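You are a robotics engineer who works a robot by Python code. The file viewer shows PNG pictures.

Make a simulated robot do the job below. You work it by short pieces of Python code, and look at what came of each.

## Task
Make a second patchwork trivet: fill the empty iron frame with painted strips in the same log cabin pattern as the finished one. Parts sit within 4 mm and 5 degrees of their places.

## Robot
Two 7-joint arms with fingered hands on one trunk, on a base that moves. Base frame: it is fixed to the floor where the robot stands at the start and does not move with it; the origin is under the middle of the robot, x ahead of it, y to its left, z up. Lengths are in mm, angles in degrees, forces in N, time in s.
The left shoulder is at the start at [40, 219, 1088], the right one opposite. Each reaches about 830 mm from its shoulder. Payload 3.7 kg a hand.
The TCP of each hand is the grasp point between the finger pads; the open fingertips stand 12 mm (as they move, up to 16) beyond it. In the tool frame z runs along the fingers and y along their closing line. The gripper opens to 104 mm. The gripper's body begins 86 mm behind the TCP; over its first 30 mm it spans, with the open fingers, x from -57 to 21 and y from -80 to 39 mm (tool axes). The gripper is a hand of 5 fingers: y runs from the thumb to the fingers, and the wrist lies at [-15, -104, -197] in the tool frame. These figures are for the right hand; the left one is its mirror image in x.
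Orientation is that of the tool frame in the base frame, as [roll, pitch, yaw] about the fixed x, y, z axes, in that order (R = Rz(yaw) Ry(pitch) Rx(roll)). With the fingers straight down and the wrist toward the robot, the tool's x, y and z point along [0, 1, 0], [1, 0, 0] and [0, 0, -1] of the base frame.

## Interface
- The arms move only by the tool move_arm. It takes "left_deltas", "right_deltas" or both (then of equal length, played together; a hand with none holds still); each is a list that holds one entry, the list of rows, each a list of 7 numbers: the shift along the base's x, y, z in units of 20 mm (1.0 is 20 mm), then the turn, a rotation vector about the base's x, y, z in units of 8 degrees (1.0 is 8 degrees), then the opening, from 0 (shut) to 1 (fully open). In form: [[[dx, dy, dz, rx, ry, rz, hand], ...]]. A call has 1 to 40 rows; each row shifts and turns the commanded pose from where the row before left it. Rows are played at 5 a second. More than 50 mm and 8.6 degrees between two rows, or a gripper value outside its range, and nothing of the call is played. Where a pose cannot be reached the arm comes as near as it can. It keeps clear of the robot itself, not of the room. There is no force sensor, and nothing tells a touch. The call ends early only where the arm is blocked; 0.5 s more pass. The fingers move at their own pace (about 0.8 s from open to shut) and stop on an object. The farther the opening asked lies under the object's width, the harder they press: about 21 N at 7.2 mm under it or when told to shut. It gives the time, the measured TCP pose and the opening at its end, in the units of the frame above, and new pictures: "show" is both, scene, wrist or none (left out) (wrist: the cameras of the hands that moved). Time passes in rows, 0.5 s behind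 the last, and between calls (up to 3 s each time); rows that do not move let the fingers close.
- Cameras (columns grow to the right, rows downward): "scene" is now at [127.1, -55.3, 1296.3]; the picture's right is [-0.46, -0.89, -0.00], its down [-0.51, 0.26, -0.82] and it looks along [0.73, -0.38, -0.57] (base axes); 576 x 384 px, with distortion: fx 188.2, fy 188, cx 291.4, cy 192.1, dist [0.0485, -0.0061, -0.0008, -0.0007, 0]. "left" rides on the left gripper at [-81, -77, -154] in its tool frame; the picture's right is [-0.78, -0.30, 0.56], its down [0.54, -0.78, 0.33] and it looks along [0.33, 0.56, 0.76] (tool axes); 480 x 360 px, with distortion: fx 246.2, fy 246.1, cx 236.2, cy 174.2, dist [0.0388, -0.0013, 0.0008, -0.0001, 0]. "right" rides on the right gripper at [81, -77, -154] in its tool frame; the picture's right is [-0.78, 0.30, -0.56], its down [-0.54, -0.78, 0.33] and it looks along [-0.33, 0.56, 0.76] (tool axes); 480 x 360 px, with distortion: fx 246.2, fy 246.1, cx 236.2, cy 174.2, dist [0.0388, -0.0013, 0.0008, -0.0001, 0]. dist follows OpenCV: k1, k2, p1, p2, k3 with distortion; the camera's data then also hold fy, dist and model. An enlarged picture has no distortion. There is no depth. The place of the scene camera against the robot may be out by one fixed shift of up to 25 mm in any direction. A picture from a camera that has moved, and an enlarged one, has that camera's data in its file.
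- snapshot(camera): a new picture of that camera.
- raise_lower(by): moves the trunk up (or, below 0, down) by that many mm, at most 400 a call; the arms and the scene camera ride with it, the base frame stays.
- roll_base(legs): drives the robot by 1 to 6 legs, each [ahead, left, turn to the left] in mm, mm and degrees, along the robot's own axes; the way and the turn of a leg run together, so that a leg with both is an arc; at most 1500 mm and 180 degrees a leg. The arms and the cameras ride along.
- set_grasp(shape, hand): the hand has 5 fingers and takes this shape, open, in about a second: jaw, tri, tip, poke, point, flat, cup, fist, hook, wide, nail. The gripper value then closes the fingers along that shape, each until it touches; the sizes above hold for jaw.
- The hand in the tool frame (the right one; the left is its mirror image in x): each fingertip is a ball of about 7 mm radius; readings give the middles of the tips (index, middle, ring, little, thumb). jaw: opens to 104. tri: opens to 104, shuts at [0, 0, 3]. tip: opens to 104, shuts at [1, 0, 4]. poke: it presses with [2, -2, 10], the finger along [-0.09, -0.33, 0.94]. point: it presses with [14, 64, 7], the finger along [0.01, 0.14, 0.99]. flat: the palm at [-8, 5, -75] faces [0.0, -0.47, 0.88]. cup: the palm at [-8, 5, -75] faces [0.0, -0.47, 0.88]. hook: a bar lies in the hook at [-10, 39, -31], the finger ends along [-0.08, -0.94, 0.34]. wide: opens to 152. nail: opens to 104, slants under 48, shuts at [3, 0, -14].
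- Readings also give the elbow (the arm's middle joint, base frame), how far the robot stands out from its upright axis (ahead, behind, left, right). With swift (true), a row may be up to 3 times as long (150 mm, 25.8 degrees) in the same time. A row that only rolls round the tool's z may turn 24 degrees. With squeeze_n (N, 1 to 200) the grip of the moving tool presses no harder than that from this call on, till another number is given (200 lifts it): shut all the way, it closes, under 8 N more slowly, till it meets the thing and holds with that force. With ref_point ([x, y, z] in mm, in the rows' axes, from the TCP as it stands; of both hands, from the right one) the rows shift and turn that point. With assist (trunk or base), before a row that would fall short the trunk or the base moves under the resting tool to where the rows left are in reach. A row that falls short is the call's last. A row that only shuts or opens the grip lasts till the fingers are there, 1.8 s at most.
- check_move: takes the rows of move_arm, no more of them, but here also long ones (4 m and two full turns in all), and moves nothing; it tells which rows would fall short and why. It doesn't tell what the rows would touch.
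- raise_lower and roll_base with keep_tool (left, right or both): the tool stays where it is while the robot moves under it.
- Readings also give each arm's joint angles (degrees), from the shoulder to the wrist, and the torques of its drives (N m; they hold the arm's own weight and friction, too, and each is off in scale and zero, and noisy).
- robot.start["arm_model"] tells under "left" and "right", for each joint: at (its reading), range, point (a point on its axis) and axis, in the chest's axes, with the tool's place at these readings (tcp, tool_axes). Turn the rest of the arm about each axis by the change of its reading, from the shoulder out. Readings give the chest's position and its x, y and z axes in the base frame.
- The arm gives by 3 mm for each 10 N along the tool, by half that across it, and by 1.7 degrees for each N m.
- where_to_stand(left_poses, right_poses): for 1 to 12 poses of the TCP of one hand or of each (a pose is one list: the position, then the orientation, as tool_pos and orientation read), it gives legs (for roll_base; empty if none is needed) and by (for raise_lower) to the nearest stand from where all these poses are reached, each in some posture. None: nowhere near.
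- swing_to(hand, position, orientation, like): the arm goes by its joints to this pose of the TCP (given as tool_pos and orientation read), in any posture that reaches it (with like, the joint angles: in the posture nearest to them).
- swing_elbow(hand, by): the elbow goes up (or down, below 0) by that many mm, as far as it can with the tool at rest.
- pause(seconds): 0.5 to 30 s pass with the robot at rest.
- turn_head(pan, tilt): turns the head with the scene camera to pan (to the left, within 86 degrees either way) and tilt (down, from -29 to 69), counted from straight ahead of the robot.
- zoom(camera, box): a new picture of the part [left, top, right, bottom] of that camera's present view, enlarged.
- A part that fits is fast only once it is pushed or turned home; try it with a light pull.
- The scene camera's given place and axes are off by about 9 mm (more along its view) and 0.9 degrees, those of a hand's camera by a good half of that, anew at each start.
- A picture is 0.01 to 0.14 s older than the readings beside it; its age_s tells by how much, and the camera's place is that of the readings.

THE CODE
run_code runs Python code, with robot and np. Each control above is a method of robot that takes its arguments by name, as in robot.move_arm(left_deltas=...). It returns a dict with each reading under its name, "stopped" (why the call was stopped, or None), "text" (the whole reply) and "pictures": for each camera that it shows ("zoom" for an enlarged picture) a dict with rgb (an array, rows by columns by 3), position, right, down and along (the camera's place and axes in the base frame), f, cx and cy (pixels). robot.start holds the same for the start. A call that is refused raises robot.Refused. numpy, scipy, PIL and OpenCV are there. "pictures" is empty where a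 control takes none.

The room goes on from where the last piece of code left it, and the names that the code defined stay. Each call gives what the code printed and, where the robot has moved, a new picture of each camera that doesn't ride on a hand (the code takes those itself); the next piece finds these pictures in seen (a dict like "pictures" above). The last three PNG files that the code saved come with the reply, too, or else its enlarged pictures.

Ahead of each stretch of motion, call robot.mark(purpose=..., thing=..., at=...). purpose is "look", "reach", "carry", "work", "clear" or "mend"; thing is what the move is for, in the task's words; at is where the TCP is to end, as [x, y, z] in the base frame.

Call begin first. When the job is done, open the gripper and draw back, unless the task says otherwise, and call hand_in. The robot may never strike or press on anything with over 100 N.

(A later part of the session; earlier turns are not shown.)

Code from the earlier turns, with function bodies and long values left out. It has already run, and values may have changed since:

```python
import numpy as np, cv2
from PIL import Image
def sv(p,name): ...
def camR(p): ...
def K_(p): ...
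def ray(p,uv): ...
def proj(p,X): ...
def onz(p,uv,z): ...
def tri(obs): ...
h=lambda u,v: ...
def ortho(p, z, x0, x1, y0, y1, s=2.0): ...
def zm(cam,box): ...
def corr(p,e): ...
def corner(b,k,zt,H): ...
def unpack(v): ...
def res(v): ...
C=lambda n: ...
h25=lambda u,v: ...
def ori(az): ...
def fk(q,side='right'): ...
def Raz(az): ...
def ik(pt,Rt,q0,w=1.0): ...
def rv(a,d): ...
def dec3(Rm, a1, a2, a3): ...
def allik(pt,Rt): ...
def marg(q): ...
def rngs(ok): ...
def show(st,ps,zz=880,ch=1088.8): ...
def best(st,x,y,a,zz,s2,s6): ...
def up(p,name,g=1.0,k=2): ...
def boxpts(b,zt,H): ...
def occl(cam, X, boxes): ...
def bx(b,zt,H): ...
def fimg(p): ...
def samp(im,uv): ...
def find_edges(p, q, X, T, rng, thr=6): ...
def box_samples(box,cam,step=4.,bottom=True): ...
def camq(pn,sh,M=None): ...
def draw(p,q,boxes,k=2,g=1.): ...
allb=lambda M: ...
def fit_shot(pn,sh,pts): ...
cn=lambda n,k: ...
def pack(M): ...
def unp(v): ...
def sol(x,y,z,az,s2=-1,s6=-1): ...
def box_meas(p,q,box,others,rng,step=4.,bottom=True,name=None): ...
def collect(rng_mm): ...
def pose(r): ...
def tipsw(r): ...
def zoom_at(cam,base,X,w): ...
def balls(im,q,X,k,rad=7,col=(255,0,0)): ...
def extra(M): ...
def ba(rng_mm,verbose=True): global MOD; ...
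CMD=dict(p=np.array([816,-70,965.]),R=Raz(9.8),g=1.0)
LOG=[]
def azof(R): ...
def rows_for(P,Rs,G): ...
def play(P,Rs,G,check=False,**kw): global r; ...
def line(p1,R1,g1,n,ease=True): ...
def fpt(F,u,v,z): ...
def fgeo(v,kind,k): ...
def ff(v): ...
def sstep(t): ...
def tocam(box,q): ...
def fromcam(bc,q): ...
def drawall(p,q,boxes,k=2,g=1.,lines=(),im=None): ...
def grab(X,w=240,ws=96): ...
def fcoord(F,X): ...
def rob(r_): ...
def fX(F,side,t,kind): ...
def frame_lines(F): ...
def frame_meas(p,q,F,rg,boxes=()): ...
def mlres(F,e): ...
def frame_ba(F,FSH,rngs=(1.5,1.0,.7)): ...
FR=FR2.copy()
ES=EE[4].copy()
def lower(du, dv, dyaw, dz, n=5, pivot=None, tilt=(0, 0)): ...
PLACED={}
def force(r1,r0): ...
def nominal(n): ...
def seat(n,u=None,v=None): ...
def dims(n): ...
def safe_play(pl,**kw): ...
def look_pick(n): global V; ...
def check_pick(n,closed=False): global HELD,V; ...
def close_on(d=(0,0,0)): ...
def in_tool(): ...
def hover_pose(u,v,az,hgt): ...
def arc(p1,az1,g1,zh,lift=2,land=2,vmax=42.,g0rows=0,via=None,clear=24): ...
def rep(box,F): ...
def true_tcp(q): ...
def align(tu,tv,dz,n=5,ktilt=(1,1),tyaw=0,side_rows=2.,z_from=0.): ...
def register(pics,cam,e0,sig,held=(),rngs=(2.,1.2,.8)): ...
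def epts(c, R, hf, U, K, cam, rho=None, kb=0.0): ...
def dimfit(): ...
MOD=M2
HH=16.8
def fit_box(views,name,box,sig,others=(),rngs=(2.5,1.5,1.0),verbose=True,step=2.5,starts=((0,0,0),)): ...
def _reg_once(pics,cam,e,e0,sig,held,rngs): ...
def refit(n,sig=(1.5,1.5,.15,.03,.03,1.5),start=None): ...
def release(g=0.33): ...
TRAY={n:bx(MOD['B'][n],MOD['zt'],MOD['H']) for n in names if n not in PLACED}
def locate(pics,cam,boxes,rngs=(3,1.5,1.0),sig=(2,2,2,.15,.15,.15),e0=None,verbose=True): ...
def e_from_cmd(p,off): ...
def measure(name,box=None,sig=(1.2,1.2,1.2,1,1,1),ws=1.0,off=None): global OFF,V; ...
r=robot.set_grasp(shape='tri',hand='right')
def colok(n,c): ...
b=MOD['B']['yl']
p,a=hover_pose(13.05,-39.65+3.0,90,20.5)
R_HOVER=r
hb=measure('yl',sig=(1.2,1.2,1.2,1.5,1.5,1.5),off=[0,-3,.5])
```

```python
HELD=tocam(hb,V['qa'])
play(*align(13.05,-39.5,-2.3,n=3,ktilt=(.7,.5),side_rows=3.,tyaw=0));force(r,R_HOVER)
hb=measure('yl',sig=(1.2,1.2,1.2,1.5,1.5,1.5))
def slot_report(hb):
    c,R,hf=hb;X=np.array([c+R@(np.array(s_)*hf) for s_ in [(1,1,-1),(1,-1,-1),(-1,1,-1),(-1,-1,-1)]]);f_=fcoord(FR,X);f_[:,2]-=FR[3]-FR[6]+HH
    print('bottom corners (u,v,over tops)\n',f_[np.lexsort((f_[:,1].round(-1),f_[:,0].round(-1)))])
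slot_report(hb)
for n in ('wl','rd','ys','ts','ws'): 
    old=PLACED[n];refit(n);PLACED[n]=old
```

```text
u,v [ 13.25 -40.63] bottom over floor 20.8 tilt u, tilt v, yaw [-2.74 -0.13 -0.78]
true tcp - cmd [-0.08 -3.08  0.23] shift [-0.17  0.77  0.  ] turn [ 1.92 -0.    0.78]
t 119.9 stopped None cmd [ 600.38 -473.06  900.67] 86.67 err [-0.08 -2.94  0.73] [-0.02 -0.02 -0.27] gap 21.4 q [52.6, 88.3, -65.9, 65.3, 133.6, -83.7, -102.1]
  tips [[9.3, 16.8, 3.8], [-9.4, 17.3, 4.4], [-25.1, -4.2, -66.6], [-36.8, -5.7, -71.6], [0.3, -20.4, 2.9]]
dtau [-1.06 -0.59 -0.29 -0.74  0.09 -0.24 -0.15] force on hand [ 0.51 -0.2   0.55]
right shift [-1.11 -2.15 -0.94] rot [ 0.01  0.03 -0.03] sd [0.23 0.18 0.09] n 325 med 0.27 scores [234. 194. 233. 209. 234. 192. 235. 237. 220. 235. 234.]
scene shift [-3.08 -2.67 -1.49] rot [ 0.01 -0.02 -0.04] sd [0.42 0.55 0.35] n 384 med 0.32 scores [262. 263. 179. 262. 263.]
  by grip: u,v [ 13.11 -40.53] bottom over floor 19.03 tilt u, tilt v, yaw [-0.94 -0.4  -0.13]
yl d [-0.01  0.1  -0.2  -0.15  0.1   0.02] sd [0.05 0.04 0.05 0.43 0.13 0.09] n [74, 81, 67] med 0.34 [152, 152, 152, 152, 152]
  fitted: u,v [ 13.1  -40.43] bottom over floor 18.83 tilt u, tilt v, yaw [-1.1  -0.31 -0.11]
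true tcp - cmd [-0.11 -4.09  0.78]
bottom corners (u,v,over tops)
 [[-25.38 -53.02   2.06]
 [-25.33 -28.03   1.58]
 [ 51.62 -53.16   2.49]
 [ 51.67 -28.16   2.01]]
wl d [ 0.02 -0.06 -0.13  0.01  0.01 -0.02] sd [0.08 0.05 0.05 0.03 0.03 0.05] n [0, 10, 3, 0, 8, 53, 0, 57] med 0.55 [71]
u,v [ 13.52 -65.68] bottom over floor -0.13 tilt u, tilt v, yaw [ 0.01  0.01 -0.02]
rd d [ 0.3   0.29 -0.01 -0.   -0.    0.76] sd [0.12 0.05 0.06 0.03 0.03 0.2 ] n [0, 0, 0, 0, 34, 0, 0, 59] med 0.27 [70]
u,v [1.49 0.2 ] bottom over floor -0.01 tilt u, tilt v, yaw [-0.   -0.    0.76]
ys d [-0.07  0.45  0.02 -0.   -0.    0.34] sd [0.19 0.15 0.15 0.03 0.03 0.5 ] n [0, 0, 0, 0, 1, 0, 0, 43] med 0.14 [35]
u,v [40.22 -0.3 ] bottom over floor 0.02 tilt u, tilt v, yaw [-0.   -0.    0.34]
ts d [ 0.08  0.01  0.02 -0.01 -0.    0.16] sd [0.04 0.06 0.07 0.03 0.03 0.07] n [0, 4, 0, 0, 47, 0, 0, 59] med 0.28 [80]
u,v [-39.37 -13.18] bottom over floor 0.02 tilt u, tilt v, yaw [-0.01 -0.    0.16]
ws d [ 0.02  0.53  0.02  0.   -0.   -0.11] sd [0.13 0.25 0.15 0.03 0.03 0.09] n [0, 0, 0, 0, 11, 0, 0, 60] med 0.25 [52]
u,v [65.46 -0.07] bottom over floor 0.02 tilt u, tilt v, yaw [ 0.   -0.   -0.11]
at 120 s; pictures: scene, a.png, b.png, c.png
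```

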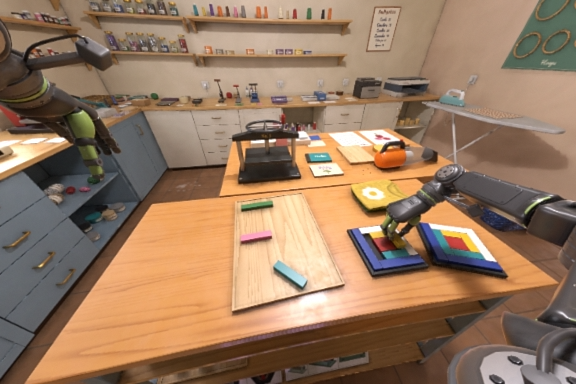

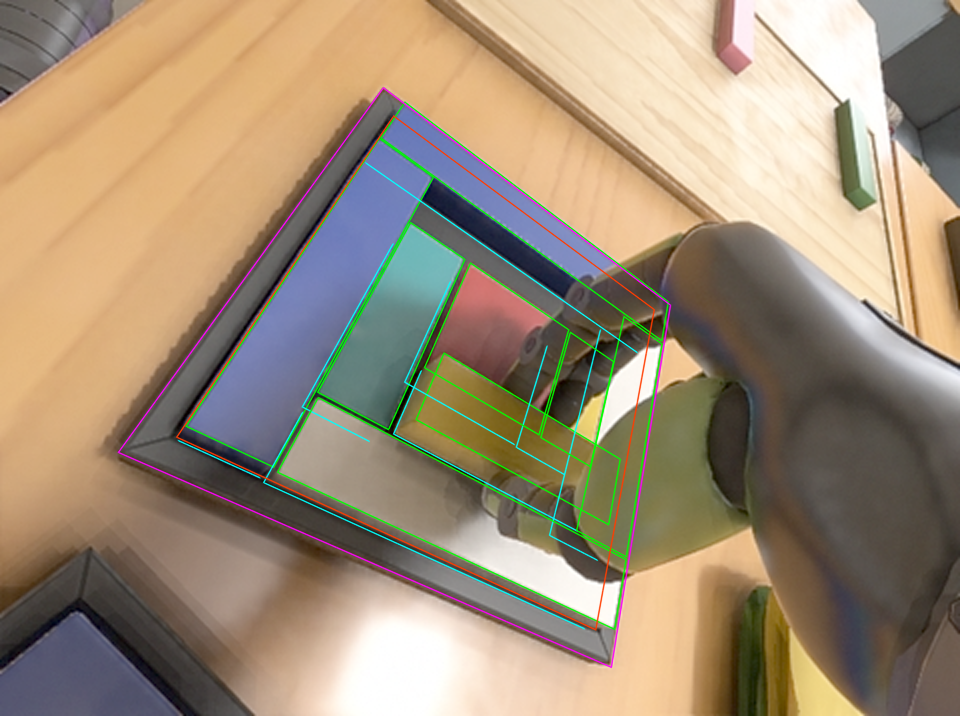

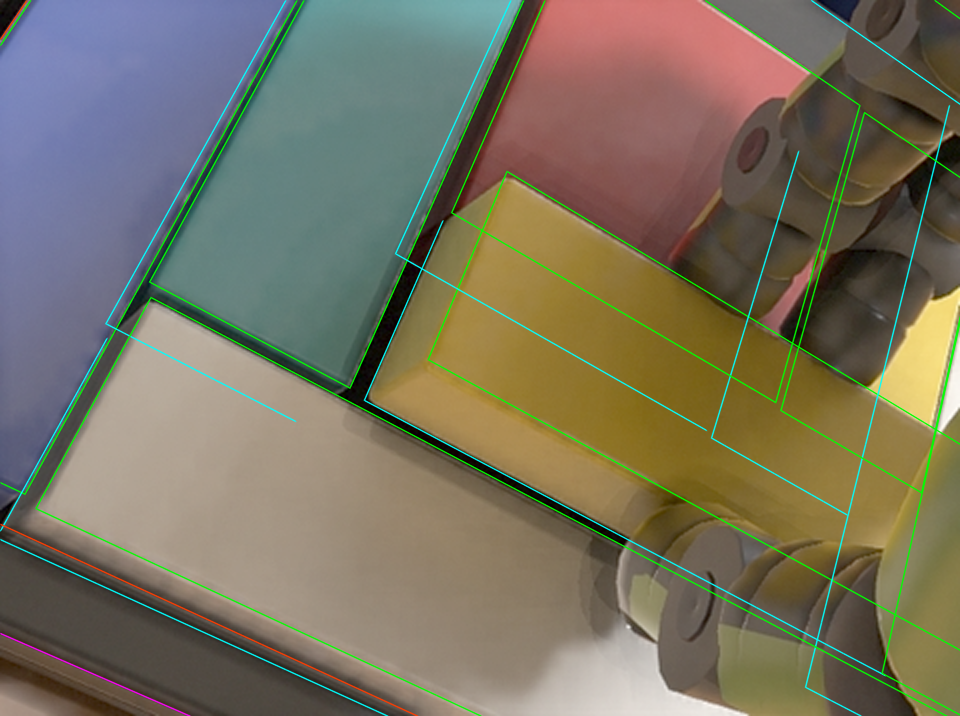

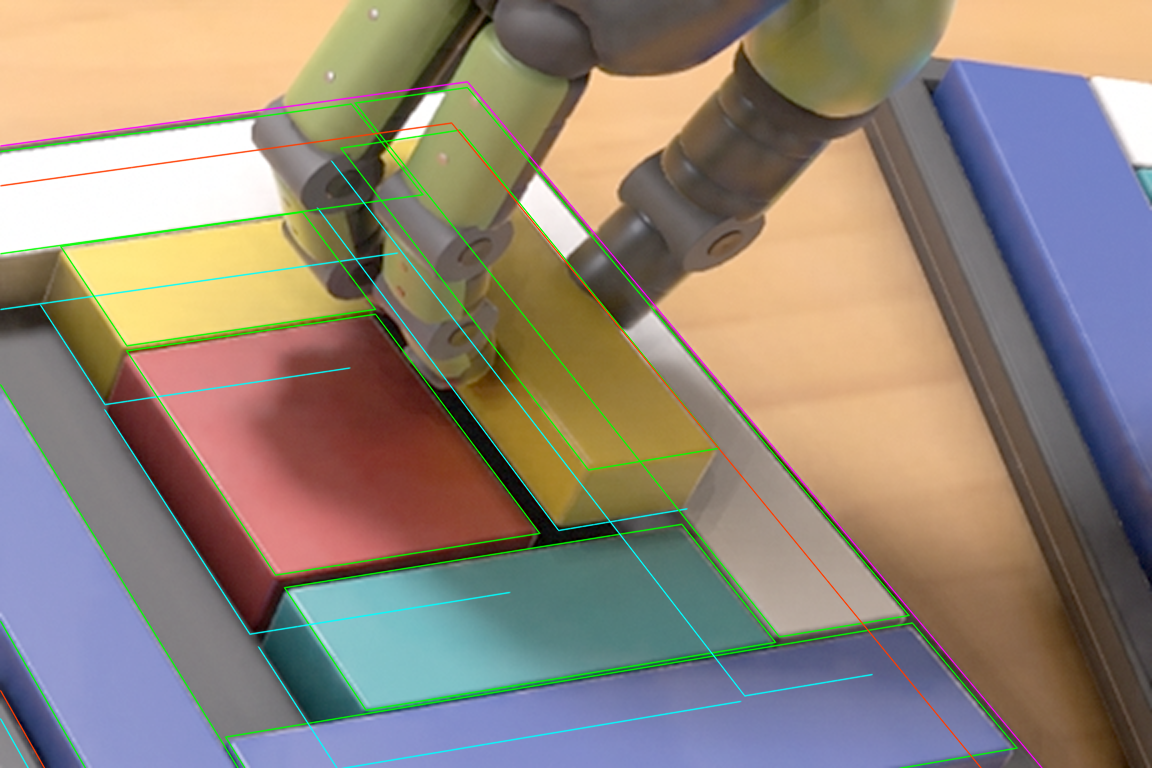

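```python
HELD=tocam(hb,V['qa'])
play(*align(13.1,-39.4,-1.1,n=2,ktilt=(0,0),side_rows=1.,tyaw=-.1));force(r,R_HOVER)
hb=measure('yl',sig=(1.2,1.2,1.2,1.5,1.5,1.5));slot_report(hb)
```

```text
u,v [ 13.1  -40.43] bottom over floor 18.83 tilt u, tilt v, yaw [-1.1  -0.31 -0.11]
true tcp - cmd [-0.11 -4.09  0.78] shift [0.04 1.03 0.  ] turn [0.   0.   0.01]
t 120.7 stopped None cmd [ 600.42 -472.03  899.57] 86.67 err [-0.42 -1.87  0.03] [-0.01  0.08 -0.18] gap 21.4 q [52.3, 88.3, -66.0, 65.5, 133.8, -83.4, -102.1]
  tips [[9.3, 16.8, 3.8], [-9.4, 17.3, 4.4], [-25.1, -4.2, -66.6], [-36.8, -5.7, -71.6], [0.3, -20.4, 2.9]]
dtau [-0.5   0.46 -0.46  0.07  0.08 -0.03 -0.12] force on hand [ 0.05 -0.19  0.57]
right shift [-0.28 -1.36  0.39] rot [ 0.15  0.13 -0.04] sd [0.23 0.18 0.08] n 323 med 0.27 scores [236. 146. 234. 233. 236. 206. 224. 206. 233. 236. 236.]
scene shift [-2.91 -2.66 -1.41] rot [-0.   -0.03 -0.03] sd [0.41 0.55 0.35] n 378 med 0.31 scores [263. 263. 175. 263. 263.]
  by grip: u,v [ 12.81 -39.  ] bottom over floor 17.39 tilt u, tilt v, yaw [-0.94 -0.24  0.02]
yl d [ 0.07 -0.09  0.17  0.15  0.02 -0.01] sd [0.05 0.03 0.05 0.45 0.13 0.09] n [71, 81, 67] med 0.32 [146, 146, 146, 146, 146]
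  fitted: u,v [ 12.88 -39.08] bottom over floor 17.56 tilt u, tilt v, yaw [-0.79 -0.21  0.02]
true tcp - cmd [-0.38 -3.71  0.44]
bottom corners (u,v,over tops)
 [[-25.59 -51.71   0.79]
 [-25.59 -26.71   0.44]
 [ 51.41 -51.69   1.08]
 [ 51.41 -26.69   0.73]]
at 121 s; pictures: scene, a.png, b.png, c.png
```

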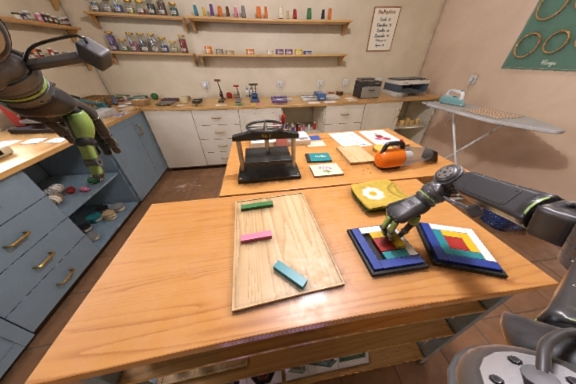

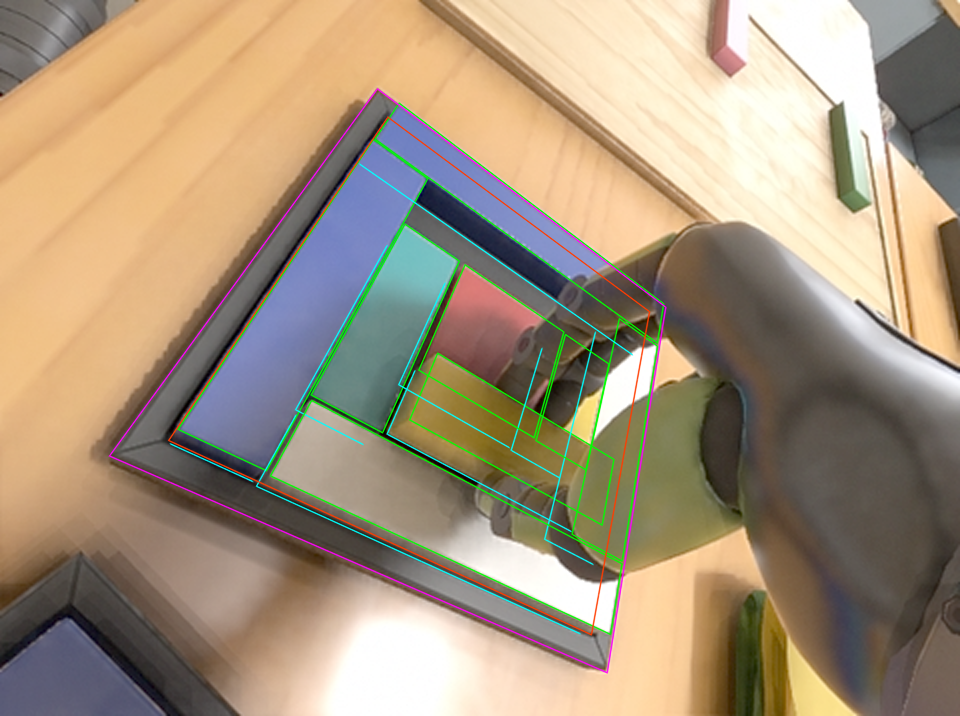

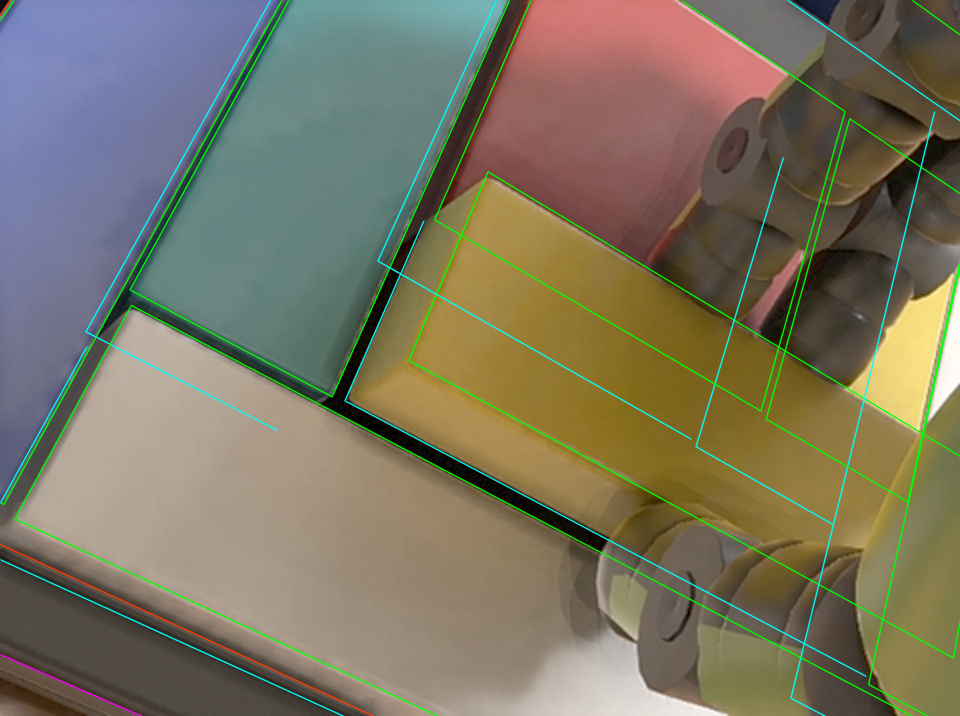

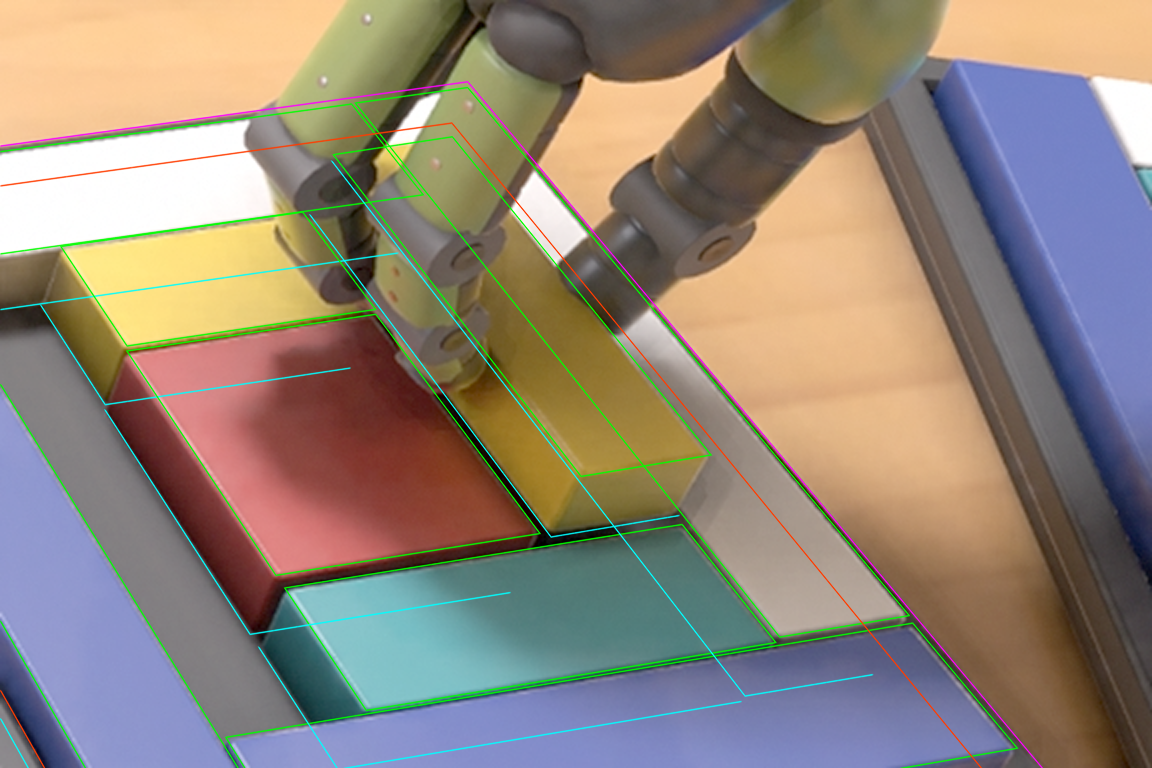

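```python
print(CMD); print(rep(hb,FR))
```

```text
{'p': array([ 600.42, -472.03,  899.57]), 'R': array([[-1.  ,  0.06, -0.  ],
       [ 0.06,  1.  ,  0.03],
       [ 0.  ,  0.03, -1.  ]]), 'g': 0.0}
u,v [ 12.88 -39.08] bottom over floor 17.56 tilt u, tilt v, yaw [-0.79 -0.21  0.02]
(array([ 12.88, -39.08, 889.07]), array([-0.79, -0.21,  0.02]))
at 121 s; pictures: none, as the robot has not moved
```

```python
HELD=tocam(hb,V['qa'])
robot.mark(purpose='carry',thing='long yellow strip',at=[600.4,-472.3,894.3])
play(*align(13.0,-39.4,-5.3,n=4,ktilt=(0,0),side_rows=1.))
force(r,R_HOVER)
hb=measure('yl');slot_report(hb)
```

```text
u,v [ 12.88 -39.08] bottom over floor 17.56 tilt u, tilt v, yaw [-0.79 -0.21  0.02]
true tcp - cmd [-0.38 -3.71  0.44] shift [ 0.11 -0.32  0.  ] turn [ 0.    0.   -0.02]
t 121.7 stopped None cmd [ 600.52 -472.35  894.27] 86.66 err [ 0.68 -2.25  1.93] [-0.02 -0.02 -0.16] gap 21.4 q [51.9, 87.8, -66.2, 64.9, 133.9, -83.0, -102.8]
  tips [[9.3, 16.8, 3.8], [-9.4, 17.3, 4.4], [-25.1, -4.2, -66.6], [-36.8, -5.7, -71.6], [0.3, -20.4, 2.9]]
dtau [-0.7  -0.32  0.01 -0.88  0.02 -0.21 -0.14] force on hand [ 0.37  0.43 -0.2 ]
right shift [-0.46 -1.96  0.02] rot [ 0.11  0.13 -0.13] sd [0.22 0.17 0.08] n 326 med 0.28 scores [236. 234. 165. 231. 236. 196. 234. 236. 232. 236. 236.]
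scene shift [-3.03 -2.68 -1.38] rot [-0.   -0.03 -0.04] sd [0.42 0.55 0.35] n 384 med 0.34 scores [259. 259. 174. 259. 259.]
  by grip: u,v [ 13.39 -39.75] bottom over floor 12.32 tilt u, tilt v, yaw [-0.79 -0.23  0.01]
yl d [-0.2   0.02 -0.03 -0.21 -0.13 -0.02] sd [0.08 0.04 0.06 0.45 0.13 0.1 ] n [47, 52, 46] med 0.39 [94, 94, 95, 95, 94]
  fitted: u,v [ 13.19 -39.74] bottom over floor 12.29 tilt u, tilt v, yaw [-0.99 -0.37 -0.  ]
true tcp - cmd [-0.01 -4.07  0.5 ]
bottom corners (u,v,over tops)
 [[-25.26 -52.38  -4.54]
 [-25.26 -27.39  -4.97]
 [ 51.74 -52.38  -4.04]
 [ 51.74 -27.38  -4.48]]
at 122 s; pictures: scene, a.png, b.png, c.png
```

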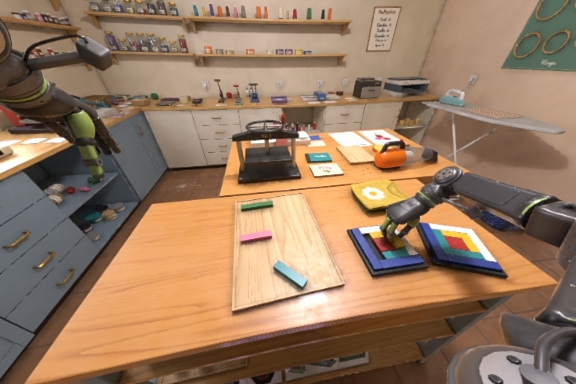

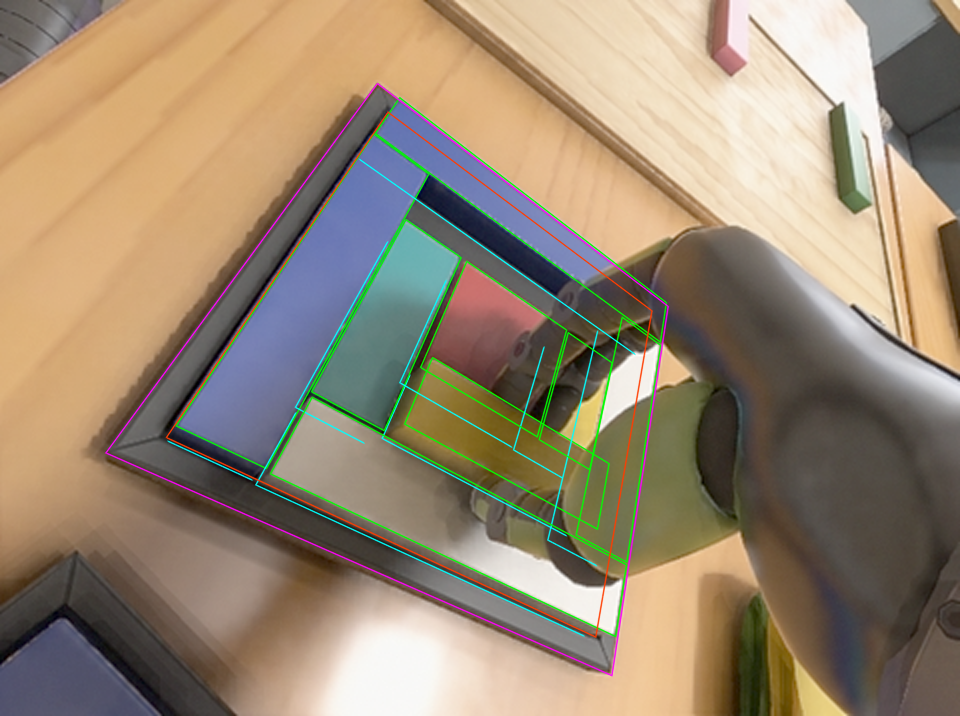

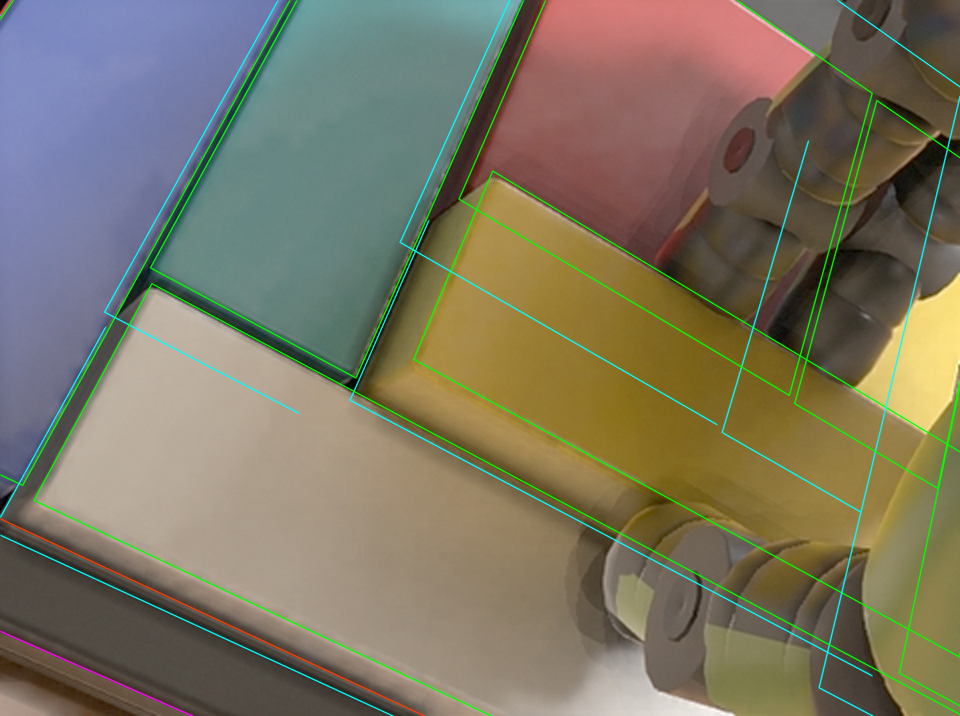

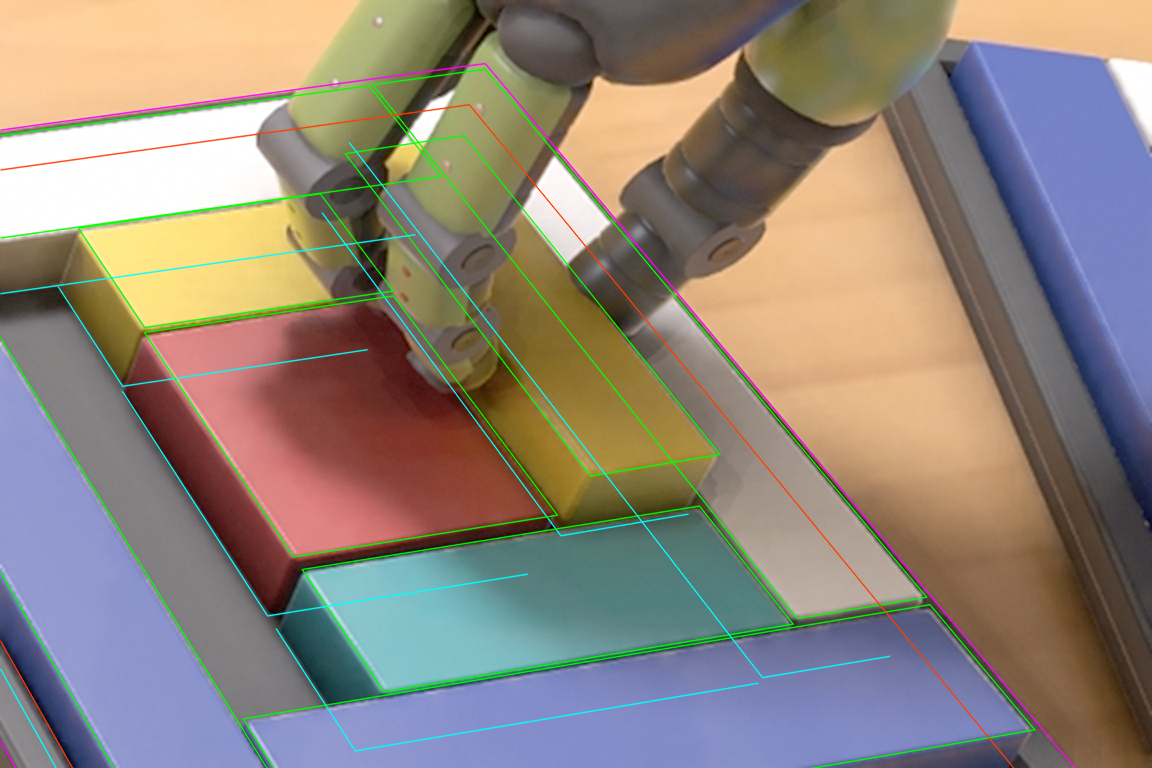

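```python
robot.mark(purpose='clear',thing='long yellow strip',at=[600.5,-472.4,894.3])
release(0.285)
hb=measure('yl',box=seat('yl',13,-39.4),sig=(1.5,1.5,1.5,.5,.5,1.5));slot_report(hb)
```

```text
t 123.0 stopped None cmd [ 600.52 -472.35  894.27] 86.66 err [ 0.38 -2.25  1.23] [-0.02 -0.02 -0.26] gap 29.5 q [51.9, 87.8, -66.2, 64.9, 133.9, -83.0, -102.7]
  tips [[9.0, 20.1, 3.8], [-9.3, 20.2, 3.9], [-25.1, -4.2, -66.6], [-36.8, -5.7, -71.6], [0.2, -24.3, 3.5]]
right shift [-0.77 -2.22 -0.2 ] rot [ 0.16  0.12 -0.01] sd [0.22 0.16 0.08] n 341 med 0.27 scores [242. 242. 195. 242. 166. 242. 129. 242. 241. 242. 242.]
scene shift [-2.95 -2.62 -1.34] rot [ 0.01 -0.03 -0.03] sd [0.41 0.55 0.35] n 400 med 0.33 scores [273. 275. 183. 272. 272.]
yl d [ 0.83 -0.29  0.05 -0.21 -0.35 -0.51] sd [0.11 0.05 0.09 0.34 0.2  0.13] n [55, 58, 48] med 0.16 [121, 123, 129, 104, 120]
  fitted: u,v [ 13.84 -39.66] bottom over floor 0.05 tilt u, tilt v, yaw [-0.2  -0.35 -0.51]
true tcp - cmd [ 0.38 -3.56  0.27]
bottom corners (u,v,over tops)
 [[-24.71 -51.84 -16.95]
 [-24.49 -26.84 -17.03]
 [ 52.28 -52.53 -16.47]
 [ 52.5  -27.53 -16.55]]
at 123 s; pictures: scene, a.png, b.png, c.png
```

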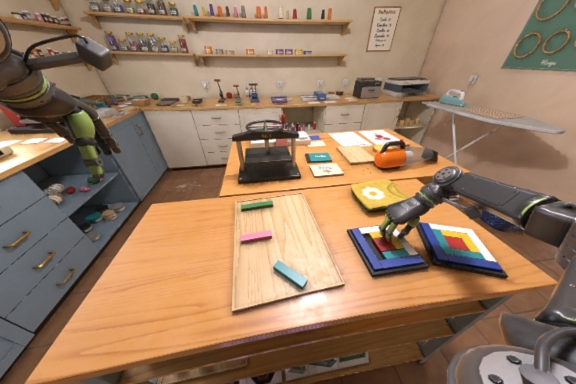

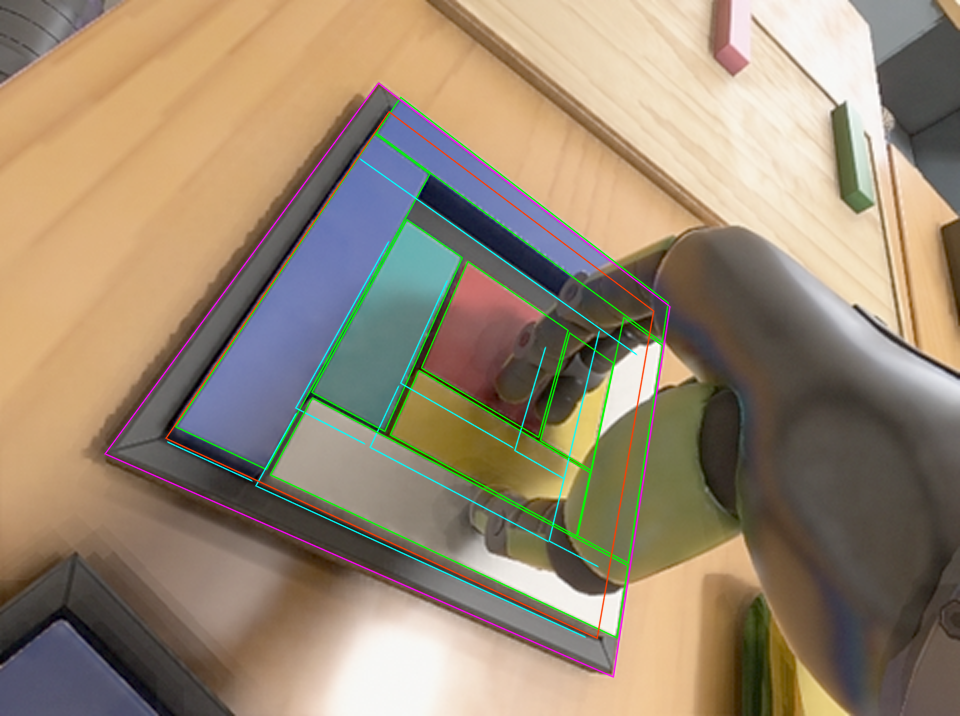

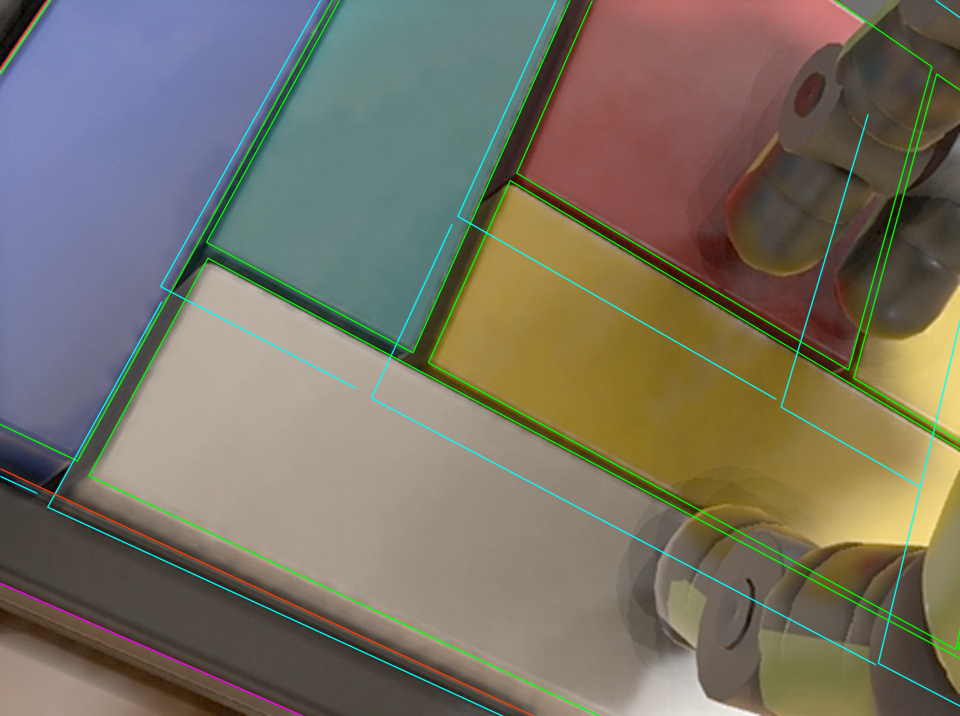

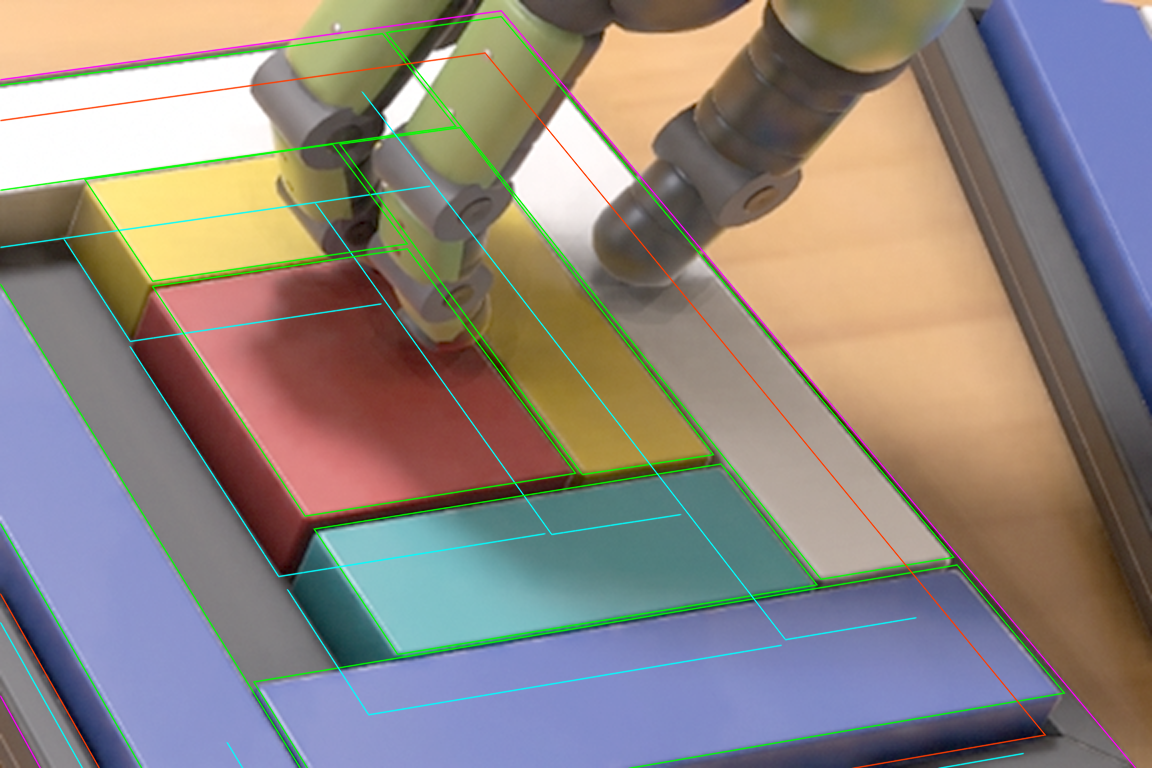

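```python
refit('yl',start=hb)
TRAY.pop('yl',None)
print(TRAY.keys(), MOD['B']['tl'])
b=MOD['B']['tl']
for az in (b[2], b[2]+180 if b[2]<0 else b[2]-180):
    pl=arc([b[0],b[1],884.0],az,0.35,928,g0rows=2)
    c=play(*pl,check=True);print(az,len(pl[0]),c['text'])
print(robot.start['arm_model']['right'])
print([ (np.round(l[0]['p']),round(azof(l[0]['R'])),l[1]['right_joint angles']) for l in LOG if l[0]['p'][1]>-300])
```

```text
yl d [-0.46 -0.35  0.72 -0.    0.01 -0.25] sd [0.13 0.04 0.06 0.03 0.03 0.1 ] n [0, 0, 0, 0, 55, 0, 0, 51] med 0.28 [54]
u,v [ 13.4  -40.03] bottom over floor 0.72 tilt u, tilt v, yaw [-0.    0.01 -0.25]
dict_keys(['tl', 'gr', 'pk']) [ 552.   -115.74  -48.14   25.02  102.88]
-48.1420268937747 26 every row is in reach
right fingertips at the last pose, as now bent (base frame): [[572.0, -127.0, 881.0], [559.0, -140.0, 881.0], [531.0, -132.0, 951.0], [521.0, -139.0, 956.0], [536.0, -100.0, 882.0]]
131.8579731062253 17 every row is in reach
right fingertips at the last pose, as now bent (base frame): [[532.0, -108.0, 881.0], [545.0, -96.0, 881.0], [573.0, -104.0, 951.0], [583.0, -97.0, 956.0], [568.0, -135.0, 882.0]]
{'at': [0.96, 119.16, 32.44, 117.16, -72.02, 73.44, -138.72], 'range': [[-66.0, 170.0], [-23.0, 147.0], [-147.0, 147.0], [2.0, 144.0], [-164.0, 164.0], [-115.0, 115.0], [-172.0, 172.0]], 'point': [[39.2, -150.0, -0.7], [39.2, -218.5, -0.6], [38.4, -301.5, 45.8], [53.2, -490.1, 163.7], [130.7, -444.1, 196.2], [279.5, -318.4, 237.5], [312.7, -318.5, 193.6]], 'axis': [[0.0, -1.0, 0.0006], [-0.9998, 0.0, -0.0175], [-0.0085, -0.8729, 0.4878], [-0.5493, 0.4117, 0.7272], [0.7474, 0.6313, 0.2071], [-0.5251, 0.7522, -0.3981], [0.6033, -0.001, -0.7975]], 'slides': [False, False, False, False, False, False, False], 'tcp': [384.3, -303.6, 40.4], 'tool_axes':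 [[0.0015, 1.0, -0.0001], [1.0, -0.0015, 0.0018], [0.0018, -0.0001, -1.0]]}
[(array([814., -72., 906.]), 10, [83.7, 36.9, -92.0, 74.7, 57.5, -57.8, 53.3]), (array([815., -71., 883.]), 10, [81.3, 36.2, -92.2, 73.3, 55.8, -55.7, 54.0]), (array([ 778., -228.,  885.]), 90, [78.4, 44.1, -83.6, 39.3, 123.2, -78.3, -86.9]), (array([ 778., -225.,  885.]), 90, [78.4, 44.0, -83.6, 39.9, 123.0, -77.9, -86.3]), (array([ 901., -169.,  915.]), 20, [83.0, 32.9, -85.6, 39.3, 84.7, -48.9, 2.0]), (array([ 900., -170.,  885.]), 20, [79.7, 32.4, -84.7, 37.8, 84.4, -45.9, 0.9]), (array([ 901., -169.,  884.]), 20, [79.7, 32.1, -84.7, 37.6, 84.4, -45.9, 0.9]), (array([762., -45., 884.]), 89, [76.0, 32.6, -78.7, 53.8, 110.6, -65.5, -61.8]), (array([763., -45., 882.]), 89, [75.8, 32.3, -78.6, 53.2, 110.6, -65.5, -62.2]), (array([543., -20., 912.]), 95, [73.3, 52.5, -80.4, 115.0, 93.0, -56.2, -22.8]), (array([543., -20., 883.]), 95, [69.9, 51.9, -81.7, 113.5, 90.2, -53.4, -24.4]), (array([543., -20., 883.]), 95, [69.9, 51.9, -81.7, 113.6, 90.3, -53.4, -24.4]), (array([ 738., -156.,  884.]), 92, [70.3, 47.3, -71.0, 62.1, 111.1, -72.9, -70.8]), (array([ 738., -156.,  884.]), 92, [70.3, 47.3, -71.0, 62.2, 111.0, -72.8, -70.7]), (array([ 643., -143.,  884.]), 1, [55.4, 58.3, -66.6, 121.5, 36.0, -82.3, 74.2]), (array([ 643., -143.,  883.]), 1, [55.2, 58.5, -66.7, 121.4, 35.8, -82.0, 74.3]), (array([635.,  -9., 883.]), -13, [61.0, 28.8, -71.9, 108.3, 29.0, -105.0, 92.5]), (array([634.,  -9., 885.]), -13, [61.0, 28.9, -71.8, 108.8, 29.2, -105.3, 92.6])]
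at 123 s; pictures: scene
```

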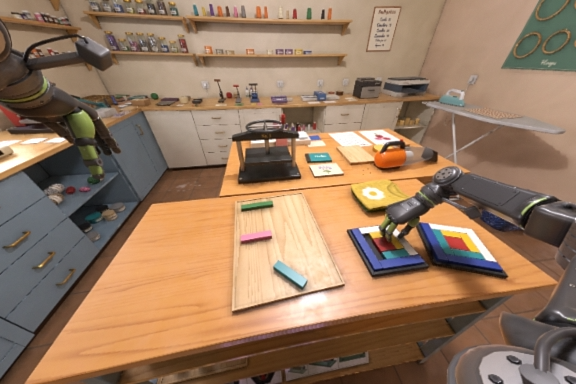

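```python
PLACED['yl']=hb
Sf=robot.snapshot(camera='scene')['pictures']['scene']
Sa=zoom_at('scene',Sf,np.array([552,-115.7,875]),100)
qs=corr(Sa,MOD['E']['scene']+ES)
T=np.array([[532.0,-108.0,878.0],[545.0,-96.0,878.0],[568.0,-135.0,878.0]])
Image.fromarray(balls(drawall(Sa,qs,[TRAY['tl']],2,.8),qs,T,2)).save('a.png')
for l in LOG:
    if l[0]['p'][1]>-300: print(np.round(l[0]['p'],1),round(azof(l[0]['R'])),np.round(pose(l[1])[0]-l[0]['p'],1))
```

```text
[814.2 -71.6 906. ] 10 [ 0.6  0.3 -0.8]
[814.6 -71.3 882.9] 10 [ 2.4 -0.2  0.2]
[ 778.5 -227.6  885.2] 90 [ 0.  -2.2 -0.3]
[ 778.  -225.1  885.2] 90 [0.1 0.1 1.5]
[ 901.3 -168.9  915. ] 20 [0.5 0.9 0.9]
[ 900.5 -170.   884.7] 20 [ 0.8 -1.4  1. ]
[ 901.  -169.1  883.7] 20 [-1.   0.3  1.2]
[762.1 -45.2 883.8] 89 [-0.6 -0.2  0.3]
[762.6 -45.2 882. ] 89 [-0.6 -1.8  1.6]
[543.1 -19.9 912. ] 95 [-1.3 -1.3 -0.6]
[543.1 -19.9 882.6] 95 [-0.7  0.8  1.8]
[543.1 -19.9 882.6] 95 [-0.7  0.7  2. ]
[ 738.1 -156.4  884. ] 92 [ 1.9 -1.7  0.5]
[ 738.1 -156.4  884. ] 92 [ 1.9 -1.9  0.7]
[ 643.2 -142.6  884.5] 1 [-0.2 -1.3  1.3]
[ 643.2 -142.6  882.7] 1 [-0.1 -0.8  2.1]
[635.5  -9.3 883.5] -13 [ 0.4 -1.4  1.4]
[634.5  -9.5 884.6] -13 [ 1.3 -1.1  0.1]
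at 123 s; pictures: a.png
```

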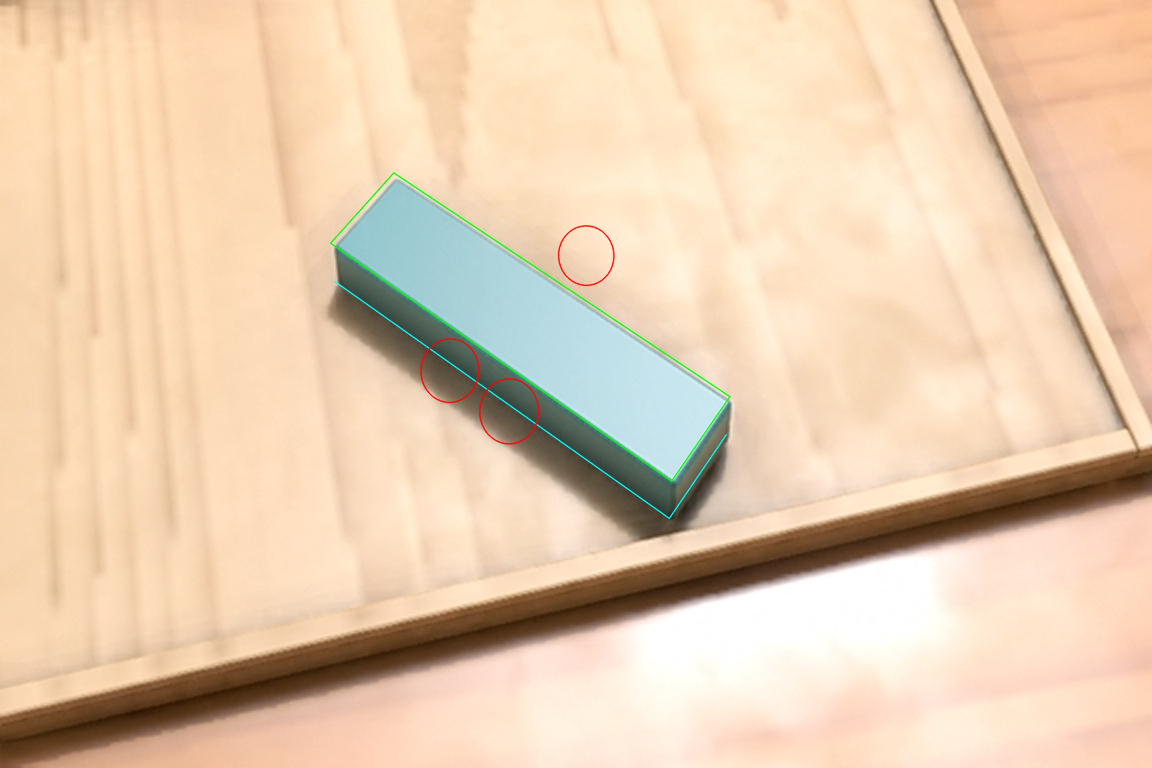

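```python
robot.mark(purpose='reach',thing='long teal strip',at=[551.5,-114.5,884.3])
safe_play(arc([551.5,-114.5,884.3],b[2]+180,0.37,928,g0rows=2))
check_pick('tl')
```

```text
t 126.8 stopped None cmd [ 551.5 -114.5  884.3] 131.86 err [-0.1 -1.3  1.4] [ 0.07 -0.07 -0.16] gap 38.8 q [63.0, 55.6, -69.9, 100.8, 110.7, -80.8, -77.4]
  tips [[8.8, 26.0, 3.3], [-8.6, 26.6, 4.8], [-24.6, -6.8, -55.9], [-35.7, -8.4, -62.1], [-0.2, -27.7, 3.4]]
right shift [ 1.54 -2.43  0.66] rot [ 0.   -0.12  0.08] n 144 med 0.26
scene shift [-3.53 -2.01 -0.24] rot [0.01 0.01 0.  ] n 81 med 0.19
true tcp [ 553.1  -118.39  885.58] vs cmd [ 1.6  -3.89  1.28] piece in tool [-0.95  2.71  2.98]
at 127 s; pictures: scene, a.png, b.png, c.png
```

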